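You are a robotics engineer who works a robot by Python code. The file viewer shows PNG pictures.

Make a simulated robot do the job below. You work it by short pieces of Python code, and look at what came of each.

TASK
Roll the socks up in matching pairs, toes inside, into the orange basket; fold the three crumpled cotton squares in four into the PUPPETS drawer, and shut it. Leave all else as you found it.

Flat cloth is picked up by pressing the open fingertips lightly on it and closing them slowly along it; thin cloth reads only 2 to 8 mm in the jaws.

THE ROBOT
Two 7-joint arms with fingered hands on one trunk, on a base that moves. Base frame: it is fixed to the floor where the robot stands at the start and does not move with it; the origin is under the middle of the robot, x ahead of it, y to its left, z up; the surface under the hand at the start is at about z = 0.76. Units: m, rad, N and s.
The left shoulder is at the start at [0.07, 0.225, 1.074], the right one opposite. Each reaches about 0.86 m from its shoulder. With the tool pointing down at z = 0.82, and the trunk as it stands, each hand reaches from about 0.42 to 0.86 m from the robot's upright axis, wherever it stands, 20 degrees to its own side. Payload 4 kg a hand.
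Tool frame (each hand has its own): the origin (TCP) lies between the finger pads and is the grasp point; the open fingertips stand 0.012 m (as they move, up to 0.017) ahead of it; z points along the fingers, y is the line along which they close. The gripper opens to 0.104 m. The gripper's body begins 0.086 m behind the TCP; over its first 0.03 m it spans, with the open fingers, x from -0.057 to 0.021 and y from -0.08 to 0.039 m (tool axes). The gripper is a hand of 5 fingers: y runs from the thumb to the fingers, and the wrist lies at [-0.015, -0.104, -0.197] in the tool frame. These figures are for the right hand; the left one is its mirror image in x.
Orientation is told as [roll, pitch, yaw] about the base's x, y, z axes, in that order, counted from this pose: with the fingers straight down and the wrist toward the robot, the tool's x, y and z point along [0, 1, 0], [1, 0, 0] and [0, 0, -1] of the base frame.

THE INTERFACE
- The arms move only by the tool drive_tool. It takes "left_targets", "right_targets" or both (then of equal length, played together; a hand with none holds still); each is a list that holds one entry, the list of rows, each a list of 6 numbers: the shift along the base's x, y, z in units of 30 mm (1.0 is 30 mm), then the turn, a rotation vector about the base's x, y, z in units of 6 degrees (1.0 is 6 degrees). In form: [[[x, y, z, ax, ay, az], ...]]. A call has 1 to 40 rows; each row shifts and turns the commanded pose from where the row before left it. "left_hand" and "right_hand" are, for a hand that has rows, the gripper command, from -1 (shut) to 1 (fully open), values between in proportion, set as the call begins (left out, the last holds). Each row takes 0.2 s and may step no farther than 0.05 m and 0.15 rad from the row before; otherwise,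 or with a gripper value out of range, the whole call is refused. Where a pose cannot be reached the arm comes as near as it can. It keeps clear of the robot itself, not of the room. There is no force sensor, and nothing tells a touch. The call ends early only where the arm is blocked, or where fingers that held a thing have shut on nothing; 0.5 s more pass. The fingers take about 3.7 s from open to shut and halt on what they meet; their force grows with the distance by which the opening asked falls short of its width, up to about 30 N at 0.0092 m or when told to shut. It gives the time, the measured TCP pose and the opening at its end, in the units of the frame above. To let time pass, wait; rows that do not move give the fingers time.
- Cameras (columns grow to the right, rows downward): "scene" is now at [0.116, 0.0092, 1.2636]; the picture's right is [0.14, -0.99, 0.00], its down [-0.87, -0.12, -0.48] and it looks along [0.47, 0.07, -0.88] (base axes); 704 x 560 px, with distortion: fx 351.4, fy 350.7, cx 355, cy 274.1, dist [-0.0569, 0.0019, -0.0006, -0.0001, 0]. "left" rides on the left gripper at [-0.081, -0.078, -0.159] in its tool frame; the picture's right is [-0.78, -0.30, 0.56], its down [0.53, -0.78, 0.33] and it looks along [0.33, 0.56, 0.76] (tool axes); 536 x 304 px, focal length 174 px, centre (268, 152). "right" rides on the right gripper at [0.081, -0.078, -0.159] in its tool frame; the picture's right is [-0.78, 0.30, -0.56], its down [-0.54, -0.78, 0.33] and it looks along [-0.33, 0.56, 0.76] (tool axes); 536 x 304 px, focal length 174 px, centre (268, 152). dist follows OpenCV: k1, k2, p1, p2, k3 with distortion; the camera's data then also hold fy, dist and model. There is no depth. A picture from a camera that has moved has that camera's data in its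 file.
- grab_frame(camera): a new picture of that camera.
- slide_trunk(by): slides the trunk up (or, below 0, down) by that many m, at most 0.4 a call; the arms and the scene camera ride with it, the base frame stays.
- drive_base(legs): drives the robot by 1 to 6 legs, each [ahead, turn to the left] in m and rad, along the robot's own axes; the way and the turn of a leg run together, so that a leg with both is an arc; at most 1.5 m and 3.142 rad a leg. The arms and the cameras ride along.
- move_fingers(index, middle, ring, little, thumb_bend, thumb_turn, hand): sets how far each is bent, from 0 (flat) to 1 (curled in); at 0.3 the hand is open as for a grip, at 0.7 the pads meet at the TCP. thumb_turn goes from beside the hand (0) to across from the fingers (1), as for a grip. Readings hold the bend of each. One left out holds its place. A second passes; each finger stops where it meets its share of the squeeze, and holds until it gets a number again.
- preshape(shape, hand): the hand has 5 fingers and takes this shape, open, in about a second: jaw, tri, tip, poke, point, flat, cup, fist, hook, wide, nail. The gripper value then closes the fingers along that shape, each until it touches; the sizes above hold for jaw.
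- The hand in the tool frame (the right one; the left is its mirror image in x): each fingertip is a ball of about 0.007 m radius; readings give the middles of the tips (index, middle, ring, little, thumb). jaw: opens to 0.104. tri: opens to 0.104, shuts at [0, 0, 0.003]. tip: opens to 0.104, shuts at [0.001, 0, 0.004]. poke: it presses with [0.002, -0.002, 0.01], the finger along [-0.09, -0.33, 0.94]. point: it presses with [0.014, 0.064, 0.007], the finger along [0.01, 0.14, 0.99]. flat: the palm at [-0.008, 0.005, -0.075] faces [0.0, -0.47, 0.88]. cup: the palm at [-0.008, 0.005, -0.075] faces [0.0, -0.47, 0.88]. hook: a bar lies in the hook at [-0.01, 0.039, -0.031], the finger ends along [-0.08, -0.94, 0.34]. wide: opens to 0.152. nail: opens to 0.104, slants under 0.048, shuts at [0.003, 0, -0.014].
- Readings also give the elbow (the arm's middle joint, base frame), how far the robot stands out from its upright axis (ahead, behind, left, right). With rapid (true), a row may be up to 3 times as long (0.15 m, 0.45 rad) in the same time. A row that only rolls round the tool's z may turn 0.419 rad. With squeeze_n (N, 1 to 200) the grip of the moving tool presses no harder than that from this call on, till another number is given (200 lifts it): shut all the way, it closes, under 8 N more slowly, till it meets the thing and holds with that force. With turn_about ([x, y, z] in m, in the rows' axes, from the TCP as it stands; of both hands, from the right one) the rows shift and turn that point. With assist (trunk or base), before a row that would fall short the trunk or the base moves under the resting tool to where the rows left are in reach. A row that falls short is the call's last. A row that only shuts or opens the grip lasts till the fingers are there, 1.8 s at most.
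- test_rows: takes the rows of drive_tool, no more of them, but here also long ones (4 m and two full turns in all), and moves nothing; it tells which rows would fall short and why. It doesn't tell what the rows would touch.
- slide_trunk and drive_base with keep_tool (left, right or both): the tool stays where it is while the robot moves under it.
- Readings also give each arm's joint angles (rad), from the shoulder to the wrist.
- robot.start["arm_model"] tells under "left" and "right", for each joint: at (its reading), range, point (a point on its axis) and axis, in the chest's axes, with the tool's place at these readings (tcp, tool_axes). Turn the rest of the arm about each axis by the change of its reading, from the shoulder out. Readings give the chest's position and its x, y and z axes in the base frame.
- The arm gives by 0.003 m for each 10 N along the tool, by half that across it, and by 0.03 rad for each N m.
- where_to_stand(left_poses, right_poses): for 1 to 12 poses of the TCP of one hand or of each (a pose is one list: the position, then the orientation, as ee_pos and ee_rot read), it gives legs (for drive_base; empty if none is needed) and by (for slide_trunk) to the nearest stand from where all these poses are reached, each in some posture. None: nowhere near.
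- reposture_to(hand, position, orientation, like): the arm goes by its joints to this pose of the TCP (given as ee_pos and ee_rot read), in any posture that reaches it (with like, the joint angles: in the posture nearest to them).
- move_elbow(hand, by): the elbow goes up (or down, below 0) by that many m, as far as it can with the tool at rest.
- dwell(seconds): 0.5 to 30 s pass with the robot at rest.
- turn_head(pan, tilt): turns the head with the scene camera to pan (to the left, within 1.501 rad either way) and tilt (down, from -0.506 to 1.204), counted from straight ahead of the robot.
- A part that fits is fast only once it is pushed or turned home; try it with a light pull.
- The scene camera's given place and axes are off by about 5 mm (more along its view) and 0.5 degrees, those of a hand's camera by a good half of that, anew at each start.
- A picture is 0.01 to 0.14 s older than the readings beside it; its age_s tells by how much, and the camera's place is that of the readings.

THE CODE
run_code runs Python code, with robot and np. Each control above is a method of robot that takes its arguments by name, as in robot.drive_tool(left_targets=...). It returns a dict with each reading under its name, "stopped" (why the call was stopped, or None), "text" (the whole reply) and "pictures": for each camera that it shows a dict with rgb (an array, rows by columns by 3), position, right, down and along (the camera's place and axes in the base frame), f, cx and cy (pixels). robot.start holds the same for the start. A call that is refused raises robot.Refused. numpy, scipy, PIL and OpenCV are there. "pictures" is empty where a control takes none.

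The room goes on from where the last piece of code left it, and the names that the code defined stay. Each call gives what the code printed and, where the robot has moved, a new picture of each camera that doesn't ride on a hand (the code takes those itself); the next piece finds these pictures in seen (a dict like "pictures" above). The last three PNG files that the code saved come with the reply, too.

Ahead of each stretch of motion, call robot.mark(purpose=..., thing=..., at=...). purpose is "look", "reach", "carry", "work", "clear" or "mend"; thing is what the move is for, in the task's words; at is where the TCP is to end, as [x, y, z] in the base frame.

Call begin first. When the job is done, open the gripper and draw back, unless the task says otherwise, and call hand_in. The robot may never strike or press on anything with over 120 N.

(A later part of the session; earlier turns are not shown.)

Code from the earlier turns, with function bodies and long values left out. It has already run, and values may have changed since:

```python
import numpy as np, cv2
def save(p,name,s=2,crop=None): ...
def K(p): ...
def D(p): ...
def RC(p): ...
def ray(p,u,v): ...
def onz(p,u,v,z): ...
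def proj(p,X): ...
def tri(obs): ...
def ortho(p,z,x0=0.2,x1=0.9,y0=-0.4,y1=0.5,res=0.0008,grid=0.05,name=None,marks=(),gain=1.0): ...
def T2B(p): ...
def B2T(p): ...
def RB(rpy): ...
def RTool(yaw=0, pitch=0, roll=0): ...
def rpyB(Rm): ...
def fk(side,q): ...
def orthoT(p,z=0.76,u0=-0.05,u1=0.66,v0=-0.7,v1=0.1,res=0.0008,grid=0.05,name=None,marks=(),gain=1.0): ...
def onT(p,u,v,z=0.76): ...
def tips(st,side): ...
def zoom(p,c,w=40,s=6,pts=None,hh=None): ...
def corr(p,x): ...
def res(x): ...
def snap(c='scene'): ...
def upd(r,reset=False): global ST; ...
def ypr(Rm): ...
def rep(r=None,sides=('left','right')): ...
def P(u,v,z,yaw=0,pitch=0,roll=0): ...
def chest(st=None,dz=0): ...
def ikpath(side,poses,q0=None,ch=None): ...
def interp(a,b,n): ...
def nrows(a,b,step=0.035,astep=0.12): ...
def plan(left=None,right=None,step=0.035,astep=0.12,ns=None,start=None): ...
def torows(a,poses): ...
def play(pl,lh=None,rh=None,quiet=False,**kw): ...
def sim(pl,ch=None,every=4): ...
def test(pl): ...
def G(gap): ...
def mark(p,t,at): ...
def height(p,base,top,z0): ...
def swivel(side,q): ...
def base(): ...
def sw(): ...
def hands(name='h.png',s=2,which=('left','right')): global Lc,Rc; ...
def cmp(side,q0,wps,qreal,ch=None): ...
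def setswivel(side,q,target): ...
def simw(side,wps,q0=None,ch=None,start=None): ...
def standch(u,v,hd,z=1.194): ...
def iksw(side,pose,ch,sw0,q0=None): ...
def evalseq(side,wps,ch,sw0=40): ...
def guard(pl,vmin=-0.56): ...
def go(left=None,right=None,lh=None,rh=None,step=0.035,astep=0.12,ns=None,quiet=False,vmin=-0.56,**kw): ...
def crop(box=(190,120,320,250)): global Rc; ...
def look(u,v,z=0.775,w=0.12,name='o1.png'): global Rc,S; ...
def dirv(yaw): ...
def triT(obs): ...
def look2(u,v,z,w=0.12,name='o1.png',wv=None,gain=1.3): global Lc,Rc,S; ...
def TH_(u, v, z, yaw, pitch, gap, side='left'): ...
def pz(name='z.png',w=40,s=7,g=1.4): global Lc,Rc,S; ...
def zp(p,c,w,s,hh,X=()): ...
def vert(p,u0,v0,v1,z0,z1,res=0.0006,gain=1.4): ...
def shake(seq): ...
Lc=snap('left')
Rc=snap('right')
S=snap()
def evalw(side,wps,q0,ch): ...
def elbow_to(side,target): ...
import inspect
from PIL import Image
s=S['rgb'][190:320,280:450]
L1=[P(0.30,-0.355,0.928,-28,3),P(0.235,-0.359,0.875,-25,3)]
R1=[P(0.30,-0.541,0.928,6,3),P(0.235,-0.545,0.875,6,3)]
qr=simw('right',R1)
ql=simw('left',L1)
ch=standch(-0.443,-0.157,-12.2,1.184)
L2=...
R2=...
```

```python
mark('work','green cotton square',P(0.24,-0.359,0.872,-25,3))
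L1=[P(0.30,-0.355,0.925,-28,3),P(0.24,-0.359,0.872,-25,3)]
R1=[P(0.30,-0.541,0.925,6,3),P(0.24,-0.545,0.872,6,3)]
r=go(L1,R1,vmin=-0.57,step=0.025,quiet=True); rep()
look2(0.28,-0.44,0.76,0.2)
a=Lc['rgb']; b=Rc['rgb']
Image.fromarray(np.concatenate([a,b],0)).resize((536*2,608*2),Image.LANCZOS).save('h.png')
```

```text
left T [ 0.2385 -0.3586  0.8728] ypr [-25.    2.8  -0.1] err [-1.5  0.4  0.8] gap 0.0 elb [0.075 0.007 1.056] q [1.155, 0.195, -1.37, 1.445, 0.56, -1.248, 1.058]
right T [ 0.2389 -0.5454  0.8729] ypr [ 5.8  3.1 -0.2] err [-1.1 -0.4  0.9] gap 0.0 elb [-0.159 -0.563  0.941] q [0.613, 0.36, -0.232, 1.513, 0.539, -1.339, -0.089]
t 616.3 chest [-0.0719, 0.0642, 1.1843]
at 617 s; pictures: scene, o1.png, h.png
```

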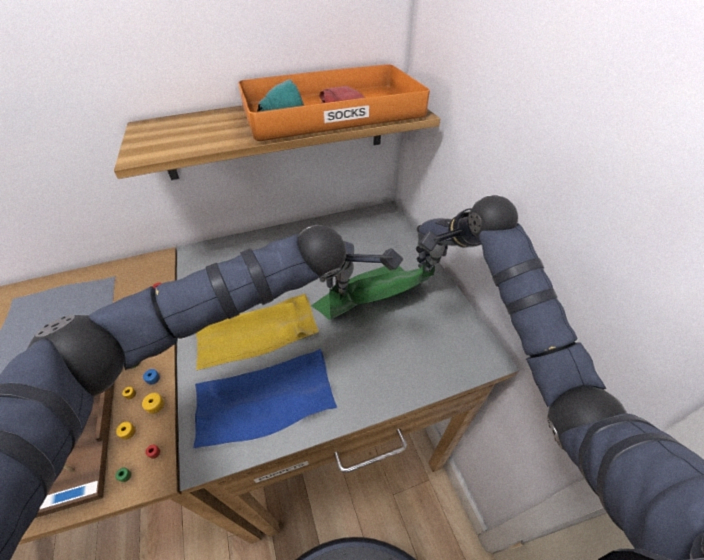

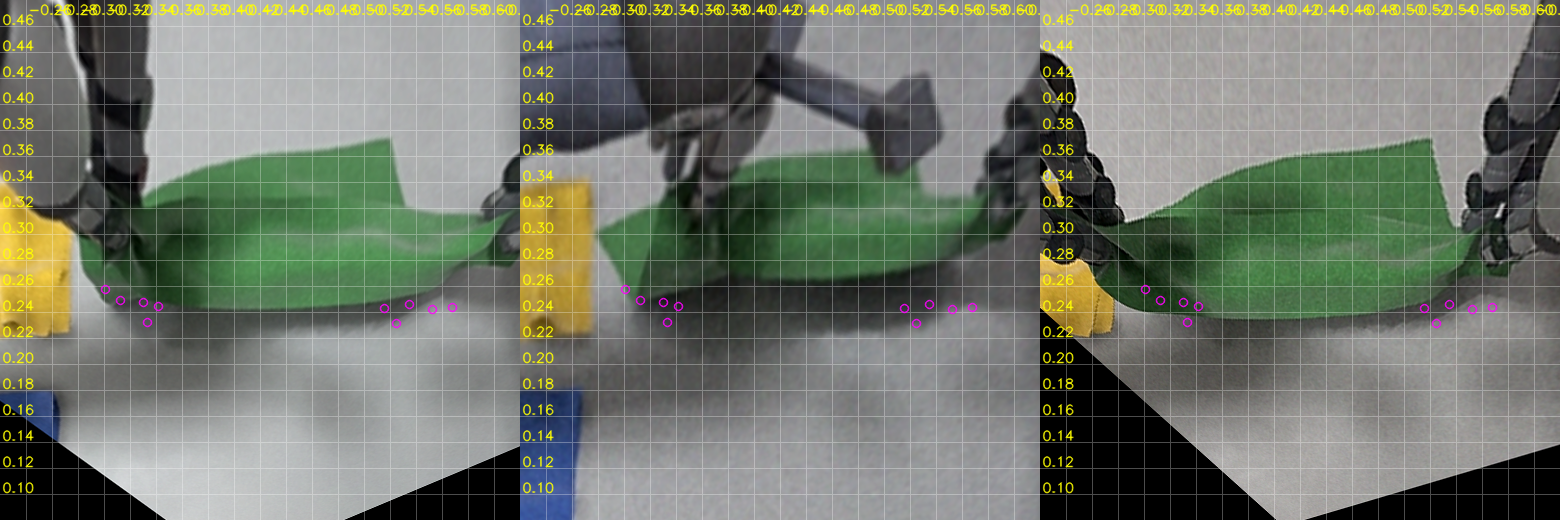

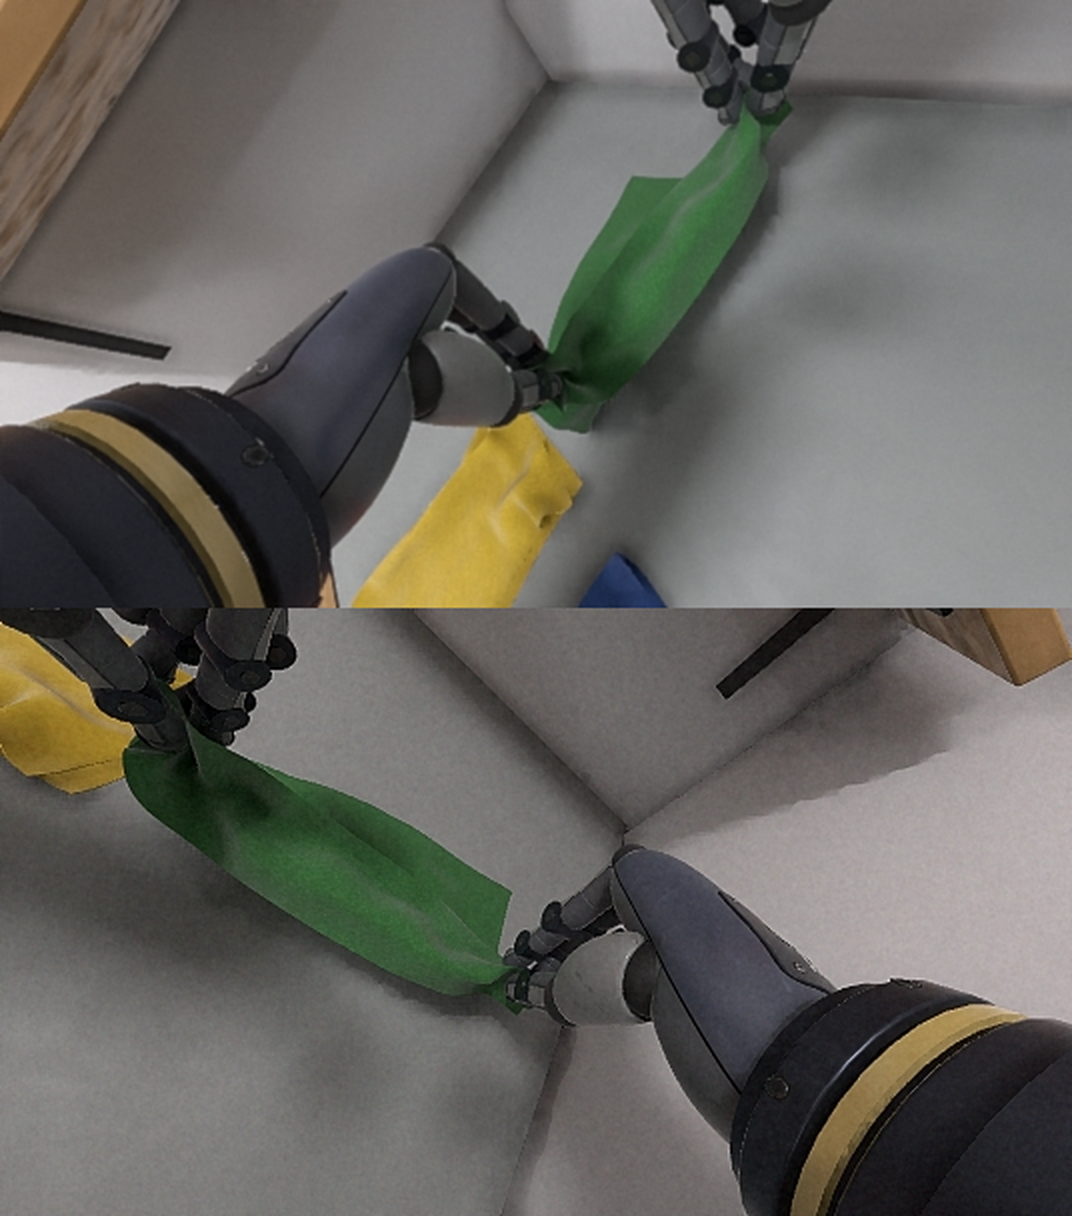

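```python
mark('work','green cotton square',P(0.115,-0.359,0.786,-20,5))
r=robot.drive_base(legs=[[-0.11,0]],keep_tool='both')
upd(r,True); print(r['stopped']); rep(); print(base()); print(sw())
L2=[P(0.17,-0.359,0.825,-22,3),P(0.125,-0.359,0.80,-20,5)]
R2=[P(0.155,-0.543,0.83,5,3),P(0.10,-0.543,0.80,3,5)]
simw('right',R2); simw('left',L2)
```

```text
None
left T [ 0.2403 -0.359   0.8729] ypr [-25.    3.2  -0.1] err [0. 0. 0.] gap 0.0 elb [-0.037 -0.043  1.081] q [1.236, -0.023, -1.29, 0.82, 0.693, -0.976, 0.723]
right T [ 0.2401 -0.5453  0.8724] ypr [ 5.9  2.9 -0.2] err [0. 0. 0.] gap 0.0 elb [-0.175 -0.515  1.019] q [0.976, 0.227, -0.284, 0.845, 0.552, -1.103, -0.286]
t 619.5 chest [-0.1803, 0.0543, 1.1843]
(array([-0.4487, -0.1545]), -12.16)
swivel [67.5, 21.1]
None
  [ 0.155 -0.543  0.83 ] [5. 3. 0.] q [ 0.64  0.34 -0.24  1.31  0.55 -1.19 -0.17] sw 25.0 elb [-0.26 -0.54  0.94] minv -0.536 wr [ 0.04 -0.57  1.02] 
  [ 0.1   -0.543  0.8  ] [3. 5. 0.] q [ 0.41  0.4  -0.19  1.54  0.53 -1.14 -0.11] sw 27.4 elb [-0.32 -0.54  0.91] minv -0.541 wr [-0.02 -0.56  0.99] 
  [ 0.17  -0.359  0.825] [-22.   3.   0.] q [ 1.11  0.06 -1.37  1.13  0.5  -1.1   1.02] sw 67.6 elb [-0.05 -0.01  1.04] minv -0.036 wr [ 0.07 -0.3   1.02] 
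  [ 0.125 -0.359  0.8  ] [-20.   5.   0.] q [ 1.03  0.08 -1.42  1.28  0.35 -1.18  1.2 ] sw 66.6 elb [-0.06 -0.    1.02] minv -0.011 wr [ 0.02 -0.3   0.99]
at 619 s; pictures: scene
```

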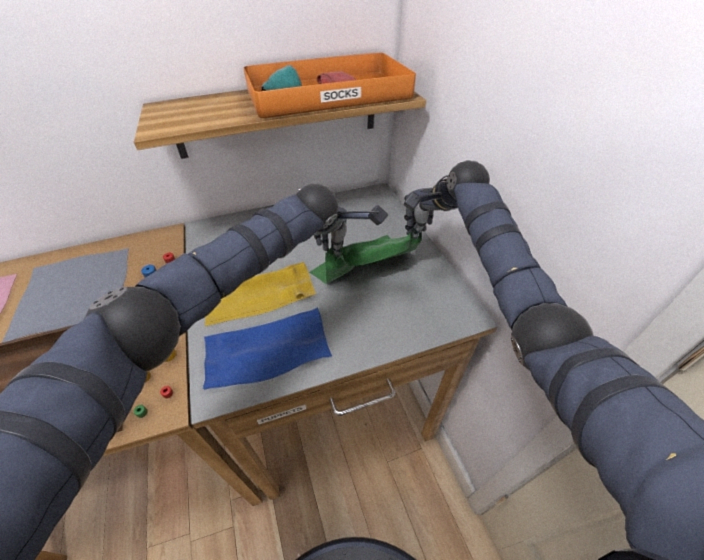

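```python
r=go(L2,R2,step=0.025,quiet=True); rep()
look2(0.2,-0.44,0.76,0.19)
a=Lc['rgb']; b=Rc['rgb']
Image.fromarray(np.concatenate([a,b],0)).resize((536*2,608*2),Image.LANCZOS).save('h.png')
```

```text
left T [ 0.1243 -0.3585  0.8001] ypr [-20.1   5.1   0. ] err [-0.7  0.5  0.1] gap 0.0 elb [-0.058 -0.001  1.015] q [1.021, 0.086, -1.407, 1.286, 0.342, -1.178, 1.192]
right T [ 0.099  -0.5433  0.8009] ypr [3.2 5.1 0. ] err [-1.  -0.3  0.9] gap 0.0 elb [-0.322 -0.541  0.913] q [0.41, 0.4, -0.185, 1.538, 0.538, -1.143, -0.11]
t 621.3 chest [-0.1809, 0.0542, 1.1849]
at 622 s; pictures: scene, o1.png, h.png
```

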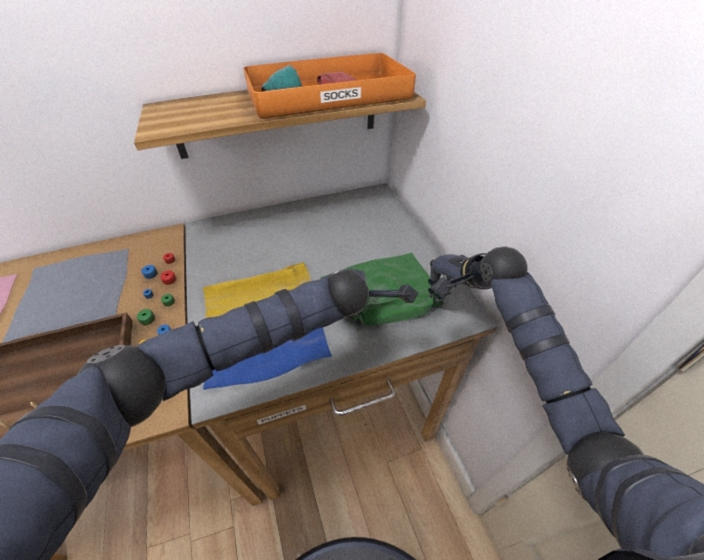

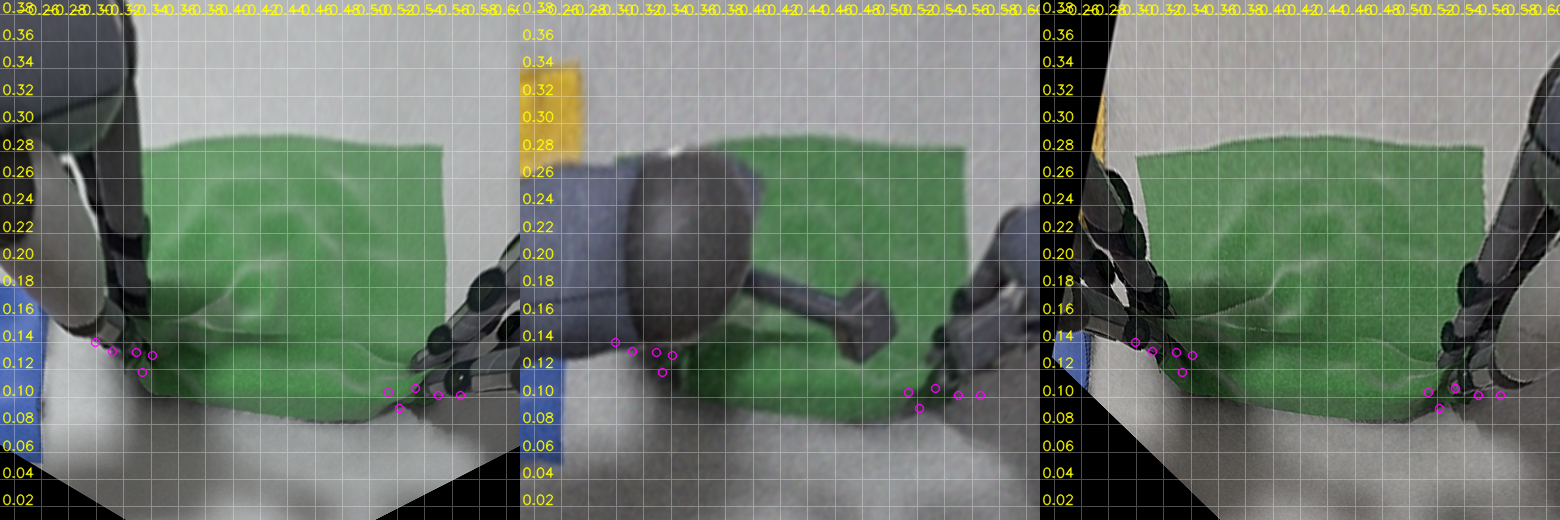

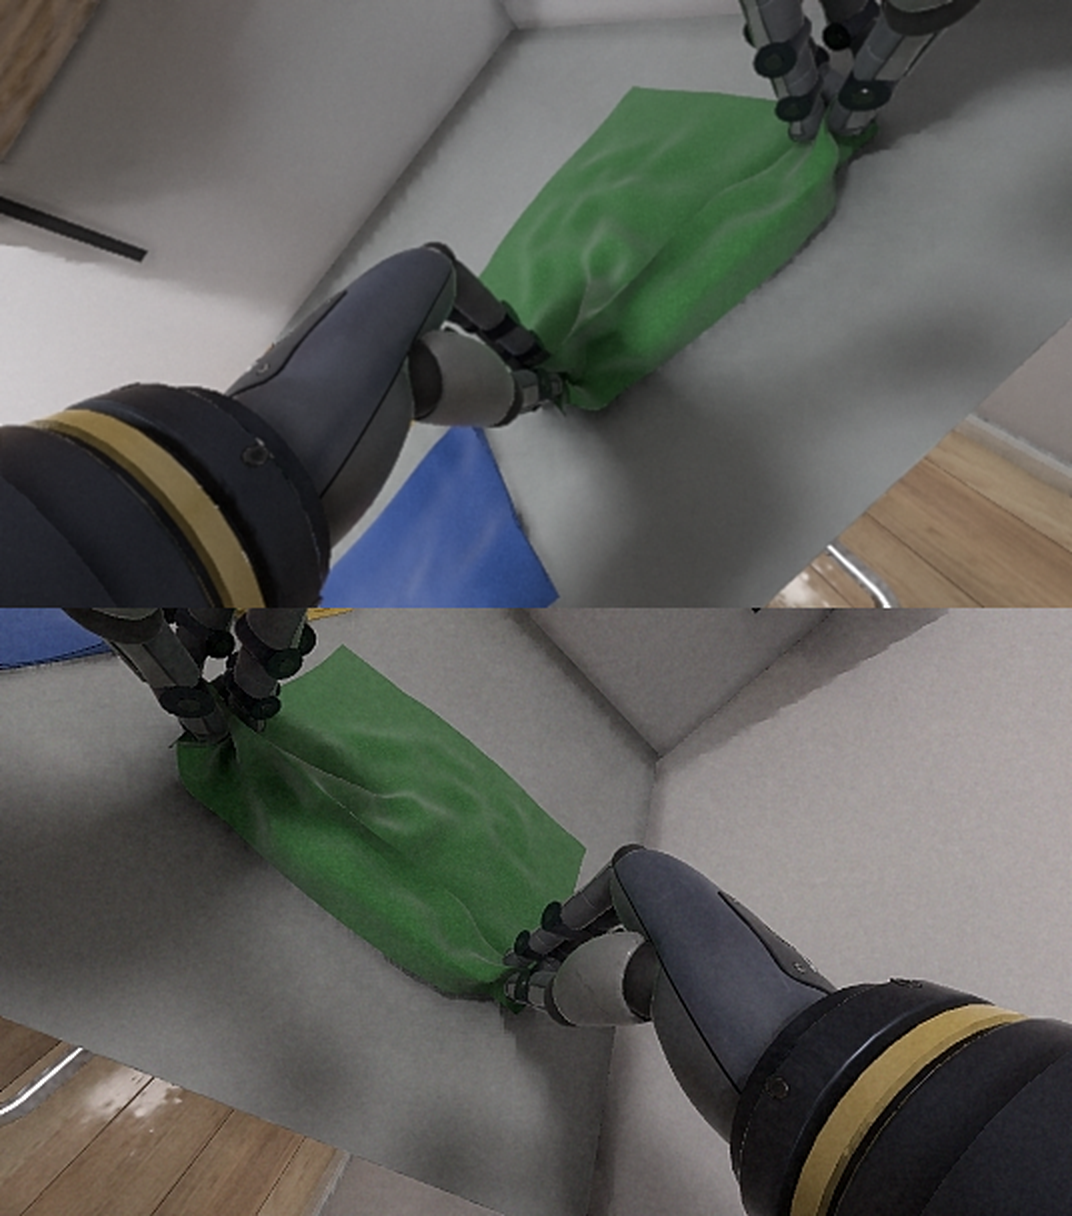

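```python
mark('work','green cotton square',P(0.135,-0.359,0.832,-20,0))
r=go([P(0.135,-0.357,0.832,-20,0)],[P(0.11,-0.545,0.832,3,0)],step=0.02,quiet=True); rep()
look2(0.2,-0.44,0.76,0.19)
a=Lc['rgb']; b=Rc['rgb']
Image.fromarray(np.concatenate([a,b],0)).resize((536*2,608*2),Image.LANCZOS).save('h.png')
```

```text
left T [ 0.134  -0.3568  0.8323] ypr [-20.1  -0.1  -0.2] err [-1.   0.2  0.3] gap 0.0 elb [-0.048 -0.009  1.035] q [1.086, 0.07, -1.34, 1.251, 0.497, -1.243, 1.075]
right T [ 0.1098 -0.5451  0.8322] ypr [ 2.8  0.2 -0.1] err [-0.2 -0.1  0.2] gap 0.0 elb [-0.289 -0.546  0.931] q [0.536, 0.394, -0.216, 1.497, 0.531, -1.3, -0.079]
t 622.4 chest [-0.1808, 0.0543, 1.1848]
at 623 s; pictures: scene, o1.png, h.png
```

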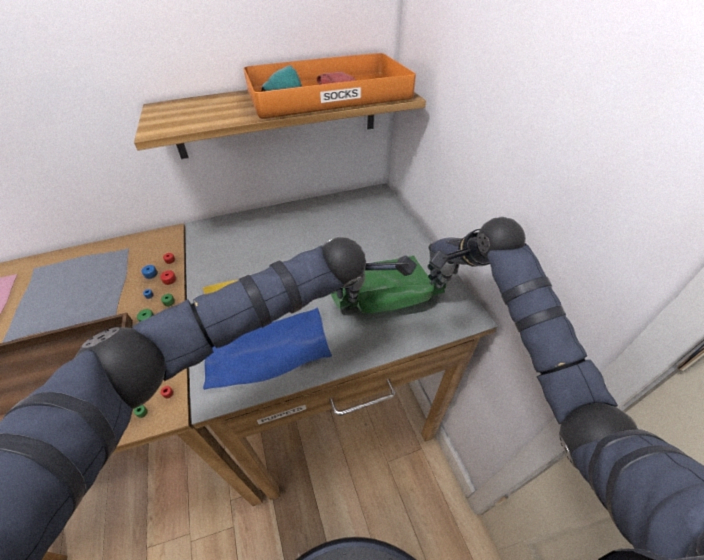

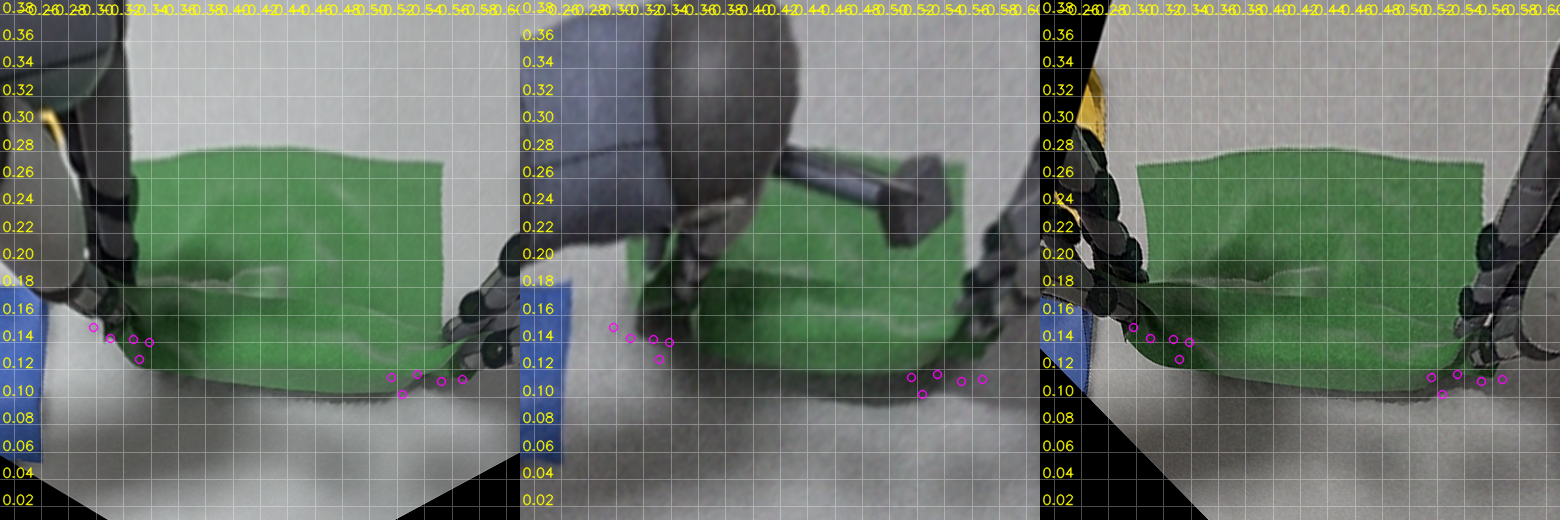

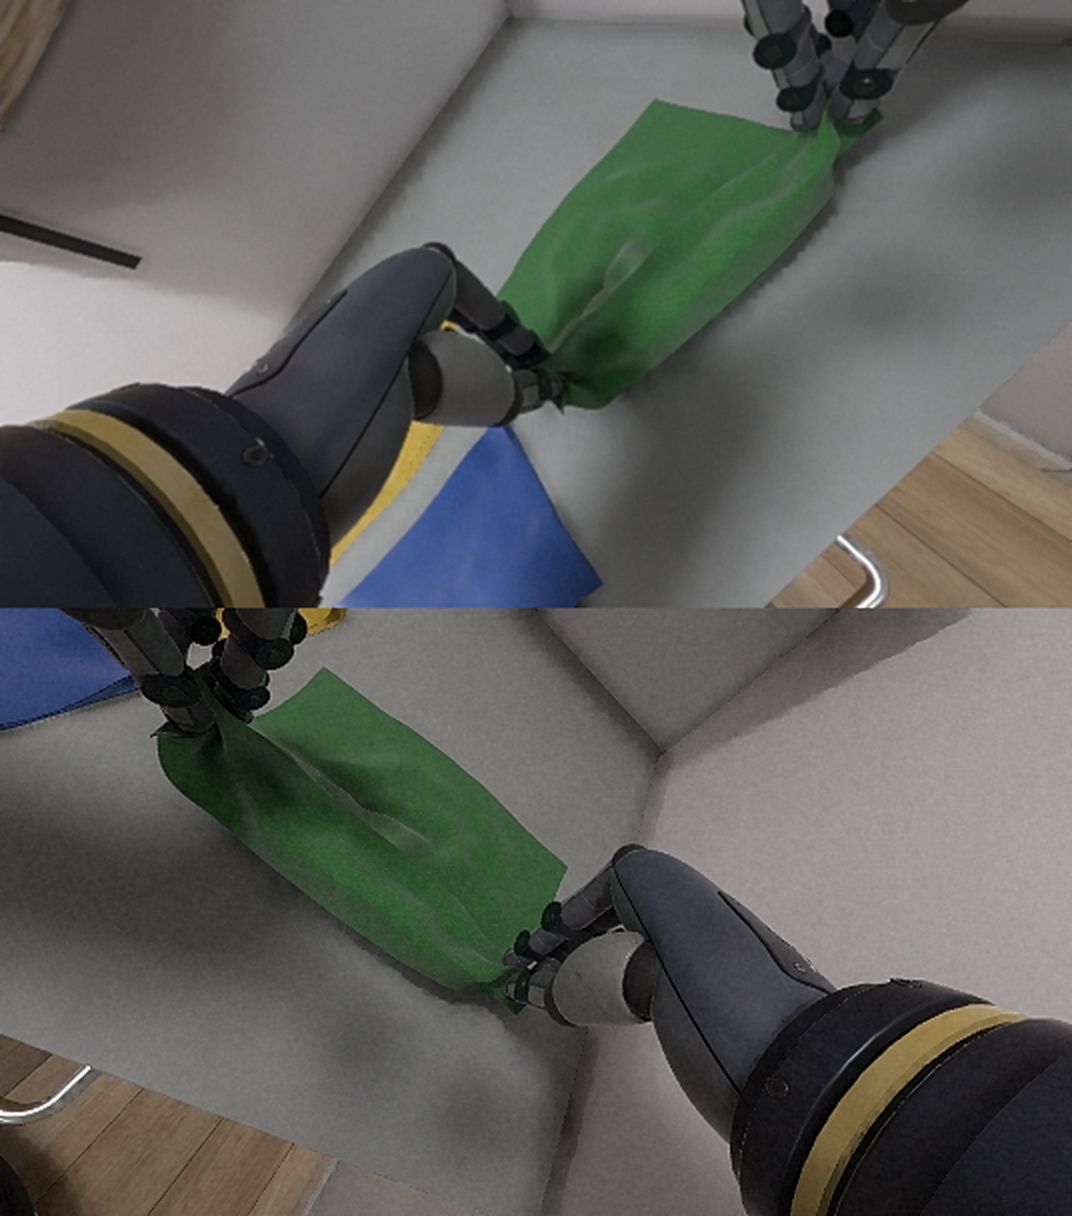

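```python
s=S['rgb'][245:335,320:460].astype(float)
s=np.clip((s/255)**0.7*255*1.1,0,255).astype(np.uint8)
Image.fromarray(s).resize((1260,810),Image.LANCZOS).save('s.png')
a=Lc['rgb'][30:220,250:460].astype(float); b=Rc['rgb'][30:220,60:270].astype(float)
im=np.concatenate([a,b*1.3],1); im=np.clip((im/255)**0.7*255*1.1,0,255).astype(np.uint8)
Image.fromarray(im).resize((420*4,190*4),Image.LANCZOS).save('h.png')
```

```text
at 623 s; pictures: s.png, h.png
```

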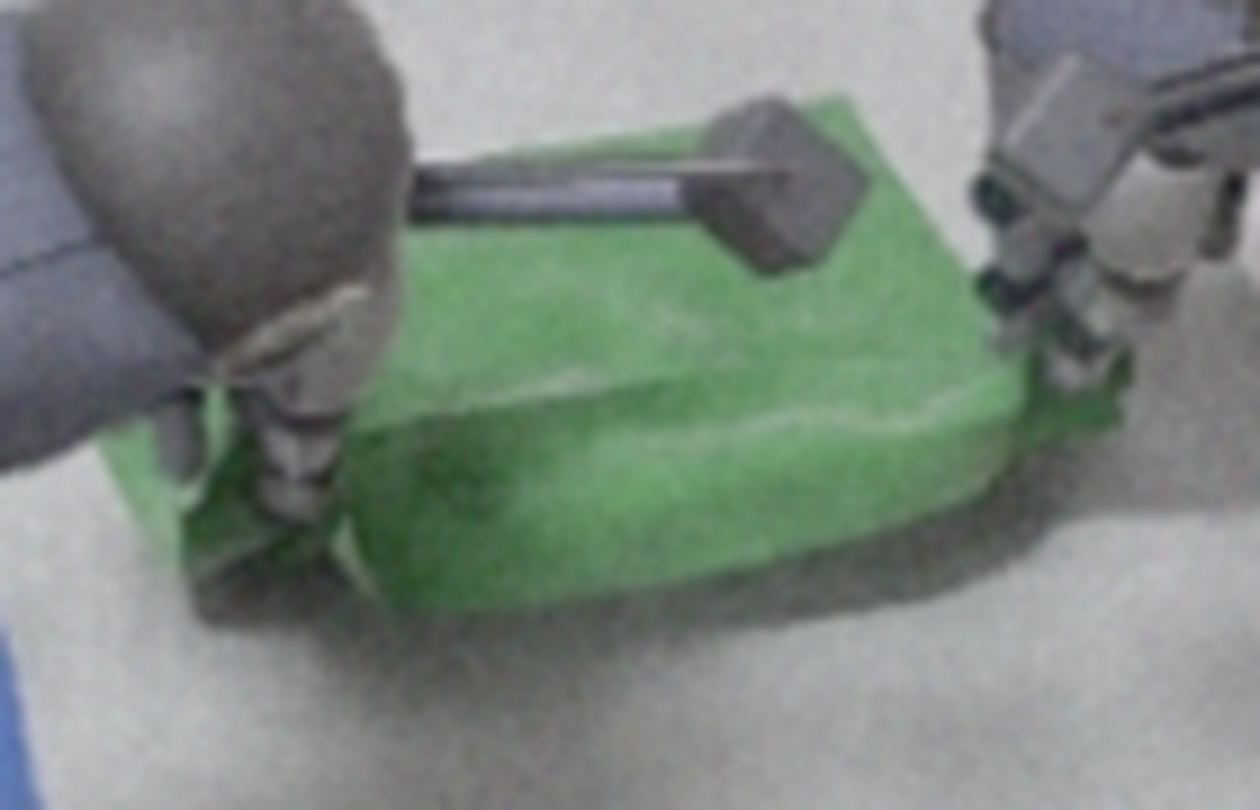

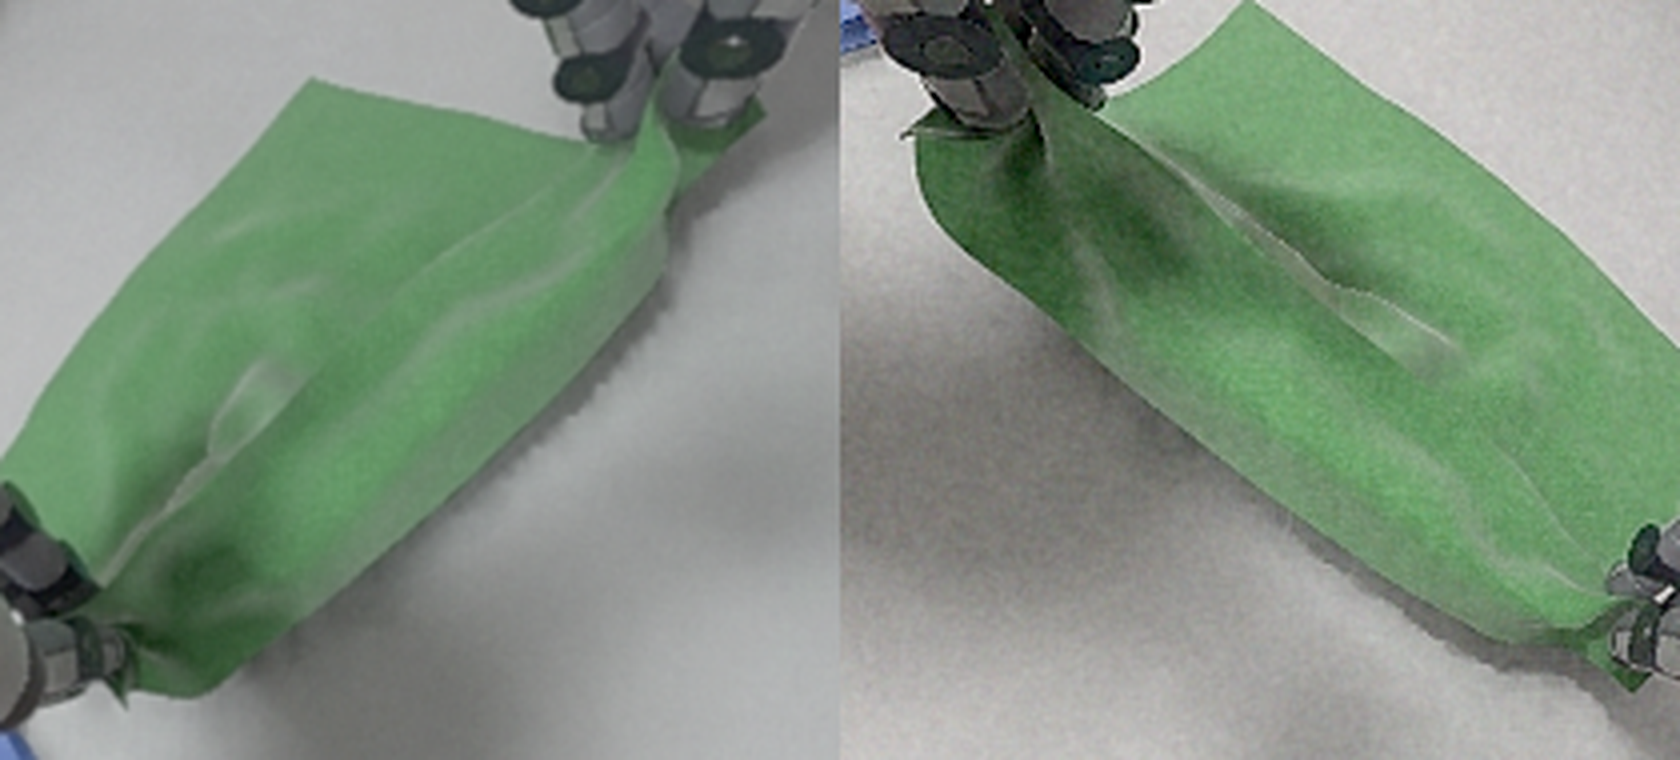

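```python
L3=[P(0.09,-0.357,0.825,-19,0),P(0.05,-0.357,0.815,-18,0),P(0.03,-0.357,0.788,-17,3)]
R3=[P(0.068,-0.543,0.825,2,0),P(0.028,-0.543,0.815,2,0),P(0.008,-0.543,0.788,2,3)]
simw('right',R3); simw('left',L3)
print(robot.start['arm_model']['left'])
```

```text
[ 0.068 -0.543  0.825] [ 2. -0.  0.] q [ 0.41  0.44 -0.18  1.66  0.53 -1.33 -0.03] sw 28.9 elb [-0.33 -0.55  0.92] minv -0.552 wr [-0.04 -0.56  1.02] 
  [ 0.028 -0.543  0.815] [ 2. -0.  0.] q [ 0.27  0.48 -0.13  1.79  0.55 -1.33 -0.01] sw 31.2 elb [-0.37 -0.56  0.91] minv -0.557 wr [-0.08 -0.56  1.01] 
  [ 0.008 -0.543  0.788] [2. 3. 0.] q [ 0.14  0.48 -0.09  1.83  0.55 -1.2  -0.04] sw 32.7 elb [-0.41 -0.55  0.9 ] minv -0.555 wr [-0.11 -0.56  0.98] 
  [ 0.09  -0.357  0.825] [-19.  -0.   0.] q [ 1.04  0.09 -1.37  1.4   0.43 -1.34  1.19] sw 64.1 elb [-0.05 -0.    1.02] minv -0.006 wr [-0.   -0.31  1.02] 
  [ 0.05  -0.357  0.815] [-18.  -0.   0.] q [ 0.99  0.09 -1.41  1.5   0.37 -1.42  1.28] sw 62.9 elb [-0.06 -0.    1.01] minv -0.001 wr [-0.04 -0.31  1.01] 
  [ 0.03  -0.357  0.788] [-17.   3.   0.] q [ 0.93  0.08 -1.47  1.53  0.25 -1.42  1.38] sw 62.2 elb [-0.07  0.    0.99] minv 0.000 wr [-0.08 -0.31  0.98] 
{'at': [0.12357, 0.7107, 0.01501, 2.29005, 0.61156, -1.63537, 0.43563], 'range': [[-1.15192, 2.96706], [-0.40143, 2.56563], [-2.56563, 2.56563], [0.03491, 2.51327], [-2.86234, 2.86234], [-2.00713, 2.00713], [-3.00197, 3.00197]], 'point': [[0.0698, 0.1549, 0.0001], [0.0698, 0.2249, 0.0001], [0.0791, 0.2895, -0.0744], [0.1205, 0.4404, -0.2454], [0.2028, 0.4086, -0.1959], [0.347, 0.3197, -0.0704], [0.3801, 0.3198, -0.1143]], 'axis': [[0.0, -1.0, -0.0001], [0.9924, 0.0, 0.1233], [-0.0935, -0.6524, 0.7521], [0.0953, -0.7578, -0.6455], [-0.684, 0.4213, -0.5955], [-0.3373, -0.9065, -0.254], [-0.6014, -0.0001, 0.7989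]], 'slides': [False, False, False, False, False, False, False], 'tcp': [0.4514, 0.3048, -0.2677], 'tool_axes': [[0.0001, 1.0, 0.0002], [1.0, -0.0001, -0.0005], [-0.0005, 0.0002, -1.0]]}
at 623 s; pictures: none, as the robot has not moved
```

```python
mark('work','green cotton square',P(0.036,-0.357,0.795,-17,0))
L3=[P(0.09,-0.357,0.825,-19,0),P(0.052,-0.357,0.815,-18,0),P(0.036,-0.357,0.795,-17,0)]
R3=[P(0.068,-0.544,0.825,2,0),P(0.030,-0.544,0.815,2,0),P(0.014,-0.544,0.795,2,0)]
r=go(L3,R3,step=0.025,quiet=True,vmin=-0.565); rep()
look2(0.1,-0.44,0.76,0.19)
a=Lc['rgb']; b=Rc['rgb']
Image.fromarray(np.concatenate([a,b],0)).resize((536*2,608*2),Image.LANCZOS).save('h.png')
```

```text
left T [ 0.0358 -0.3571  0.796 ] ypr [-17.2  -0.   -0.2] err [-0.2 -0.1  1. ] gap 0.0 elb [-0.068 -0.     0.999] q [0.967, 0.084, -1.449, 1.51, 0.34, -1.419, 1.34]
right T [ 0.0136 -0.5438  0.7953] ypr [2.  0.1 0. ] err [-0.4  0.2  0.3] gap 0.0 elb [-0.387 -0.556  0.902] q [0.204, 0.49, -0.12, 1.805, 0.552, -1.274, -0.021]
t 624.2 chest [-0.1809, 0.054, 1.1843]
at 624 s; pictures: scene, o1.png, h.png
```

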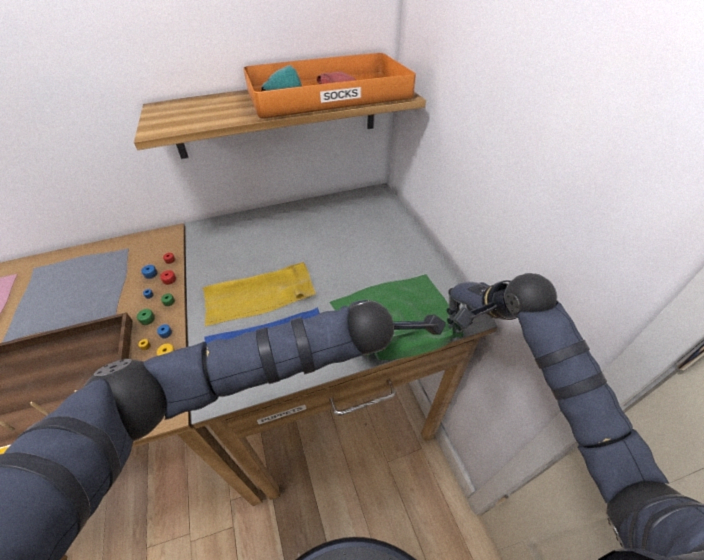

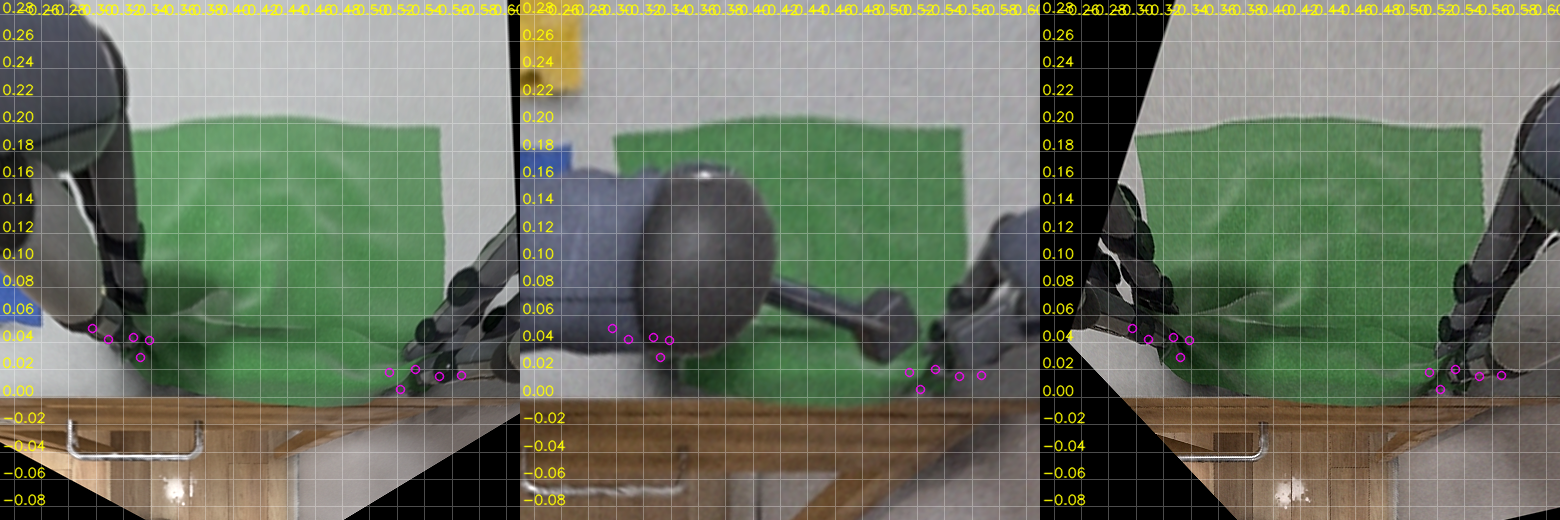

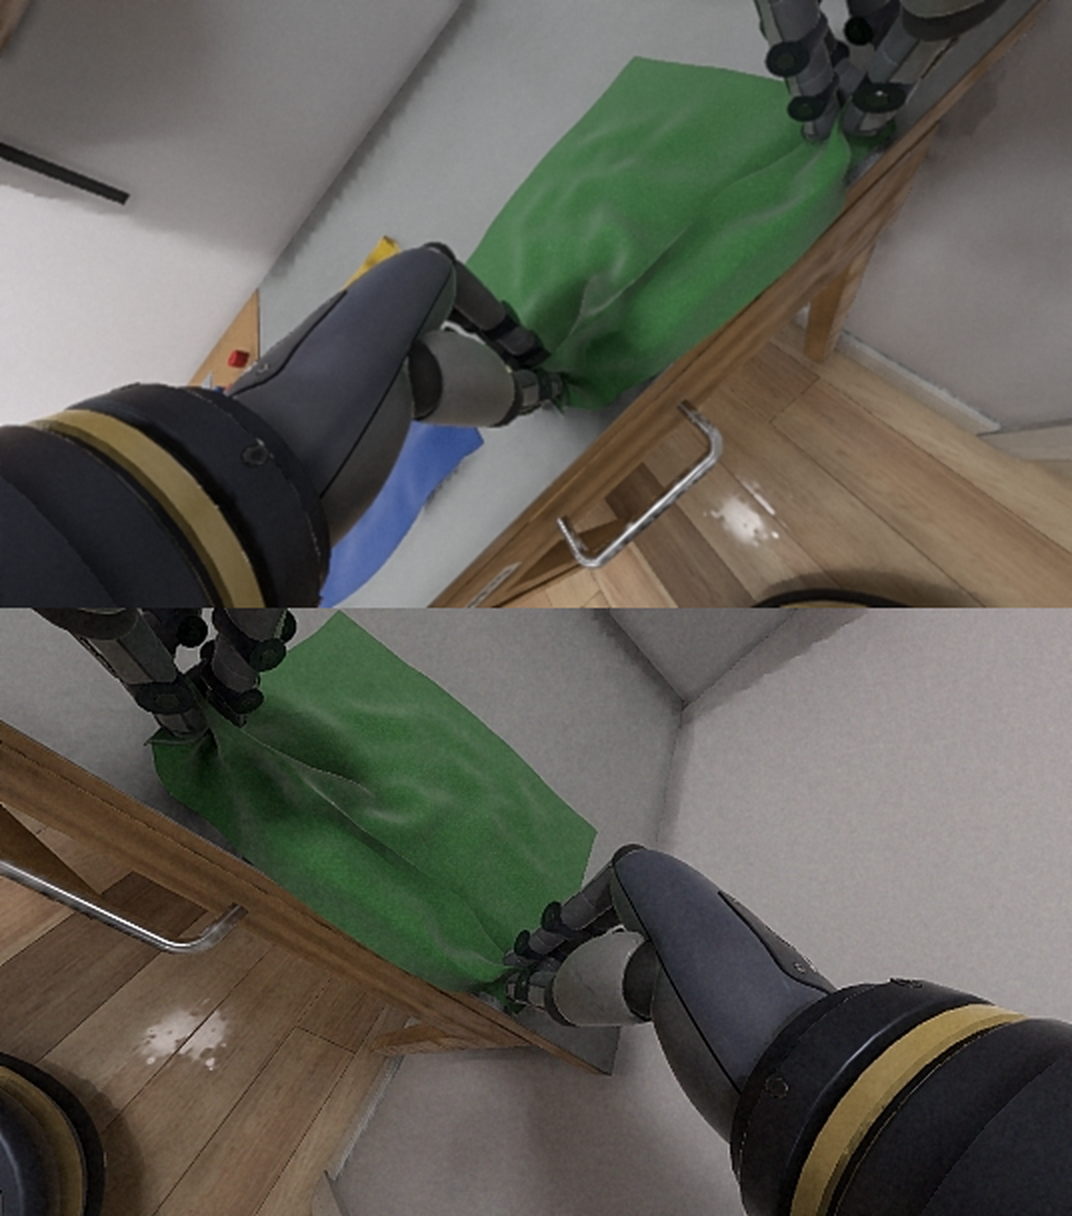

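```python
r=go([P(0.022,-0.357,0.789,-17,0)],[P(0.002,-0.544,0.789,2,0)],step=0.02,quiet=True,vmin=-0.565)
mark('clear','green cotton square',P(0.03,-0.352,0.815,-17,0))
r=go([P(0.022,-0.357,0.789,-17,0),P(0.026,-0.352,0.815,-17,0)],[P(0.002,-0.544,0.789,2,0),P(0.01,-0.542,0.815,2,0)],lh=G(0.044),rh=G(0.044),ns=[6,2],quiet=True,vmin=-0.565); rep()
look2(0.1,-0.44,0.76,0.19)
a=Lc['rgb']; b=Rc['rgb']
Image.fromarray(np.concatenate([a,b],0)).resize((536*2,608*2),Image.LANCZOS).save('h.png')
```

```text
left T [ 0.0265 -0.3513  0.8158] ypr [-17.2  -0.   -0.2] err [0.5 0.7 0.8] gap 0.0442 elb [-0.066  0.005  1.001] q [0.974, 0.101, -1.424, 1.592, 0.351, -1.487, 1.339]
right T [ 0.0095 -0.5417  0.8159] ypr [ 2. -0.  0.] err [-0.5  0.3  0.9] gap 0.0424 elb [-0.386 -0.562  0.906] q [0.216, 0.506, -0.112, 1.859, 0.564, -1.333, 0.007]
t 628.0 chest [-0.1807, 0.0542, 1.1843]
at 628 s; pictures: scene, o1.png, h.png
```

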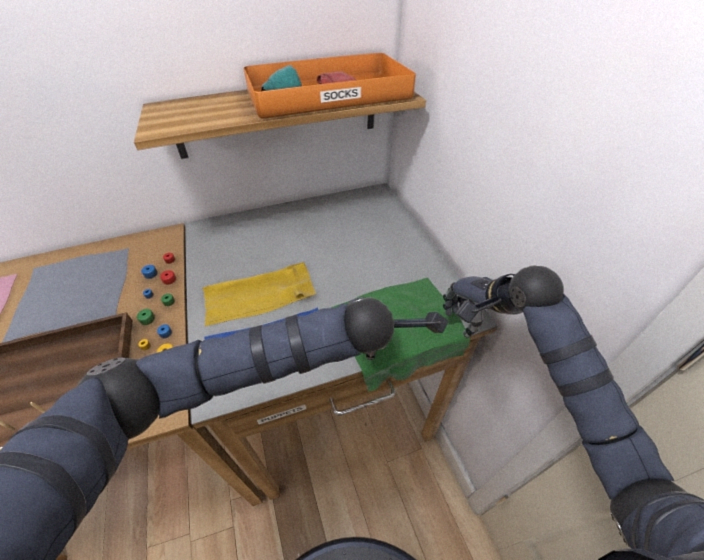

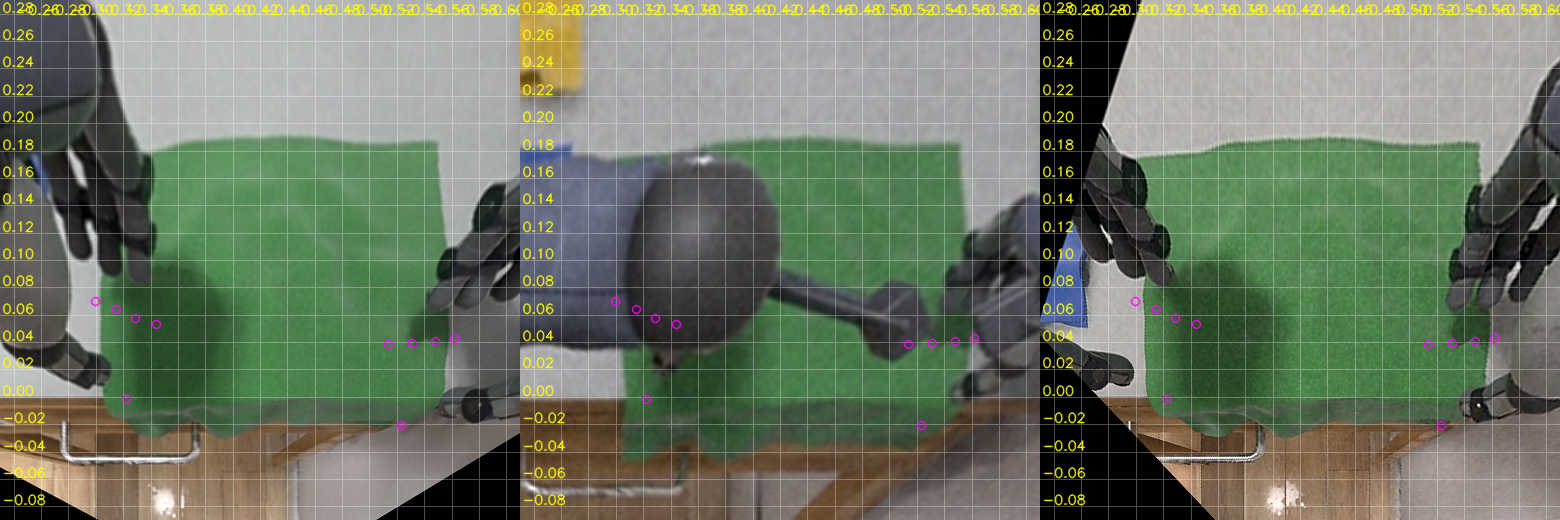

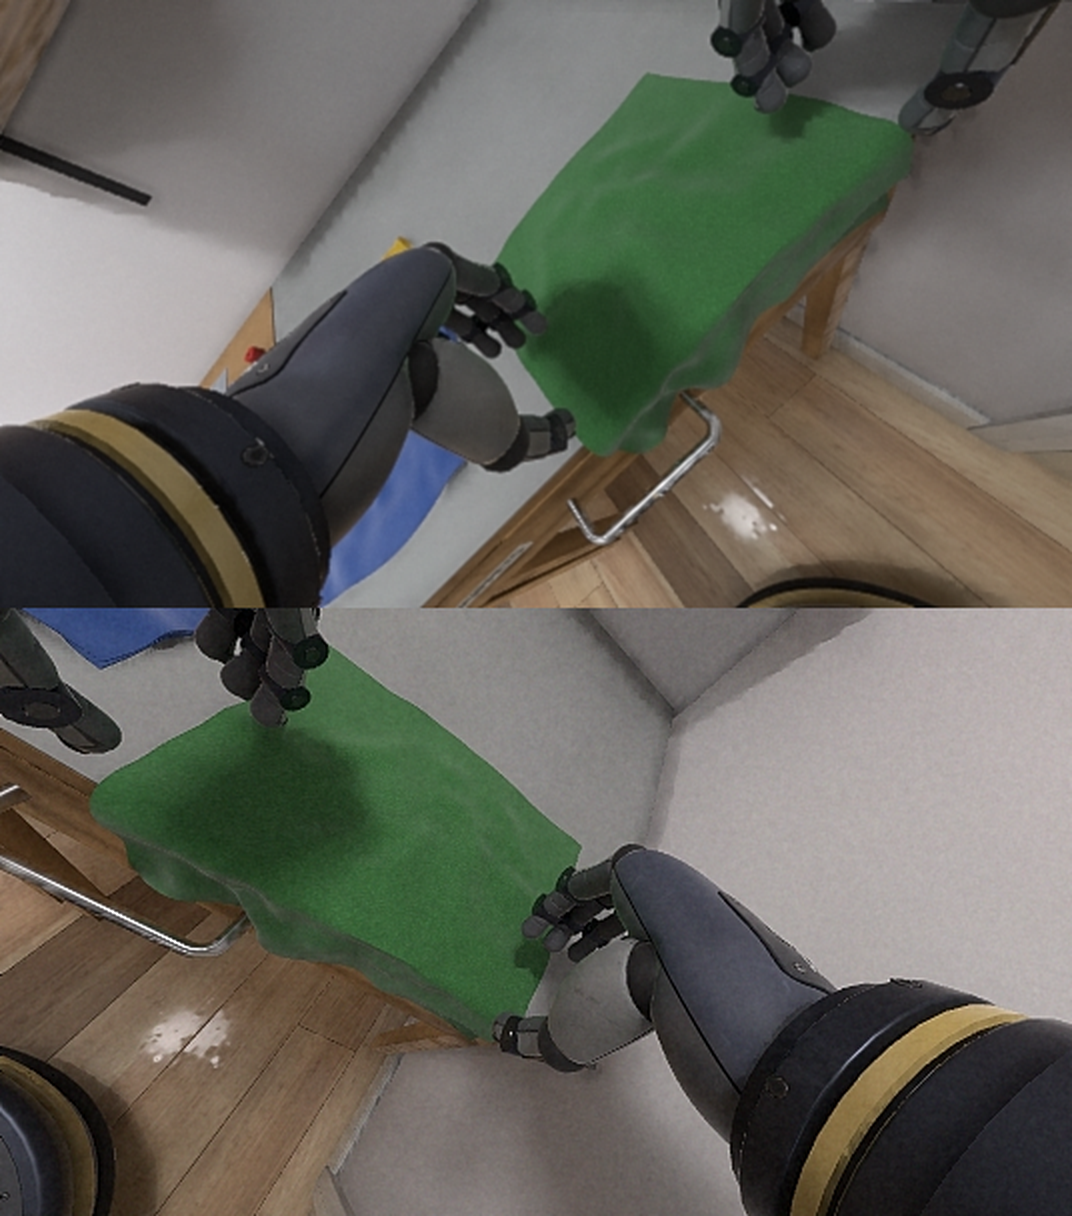

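```python
mark('reach','green cotton square',P(0.051,-0.331,0.770,-19,0))
pl=(0.0515,-0.331); pr=(0.057,-0.531)
r=go([P(pl[0],pl[1],0.795,-19,0),P(*pl,0.778,-19,0),P(*pl,0.770,-19,0)],[P(*pr,0.795,3,0),P(*pr,0.778,3,0),P(*pr,0.770,3,0)],ns=[2,1,2],quiet=True,vmin=-0.565)
rep()
look2(0.08,-0.43,0.76,0.16)
```

```text
left T [ 0.0516 -0.3305  0.7721] ypr [-18.8   0.3  -0.1] err [0.1 0.5 2.1] gap 0.0442 elb [-0.069  0.026  0.992] q [0.935, 0.162, -1.456, 1.508, 0.325, -1.321, 1.3]
right T [ 0.0571 -0.5306  0.7725] ypr [2.9 0.2 0.1] err [0.1 0.4 2.5] gap 0.0426 elb [-0.35  -0.541  0.904] q [0.316, 0.421, -0.204, 1.616, 0.511, -1.194, -0.052]
t 629.5 chest [-0.1818, 0.0543, 1.1854]
at 629 s; pictures: scene, o1.png
```

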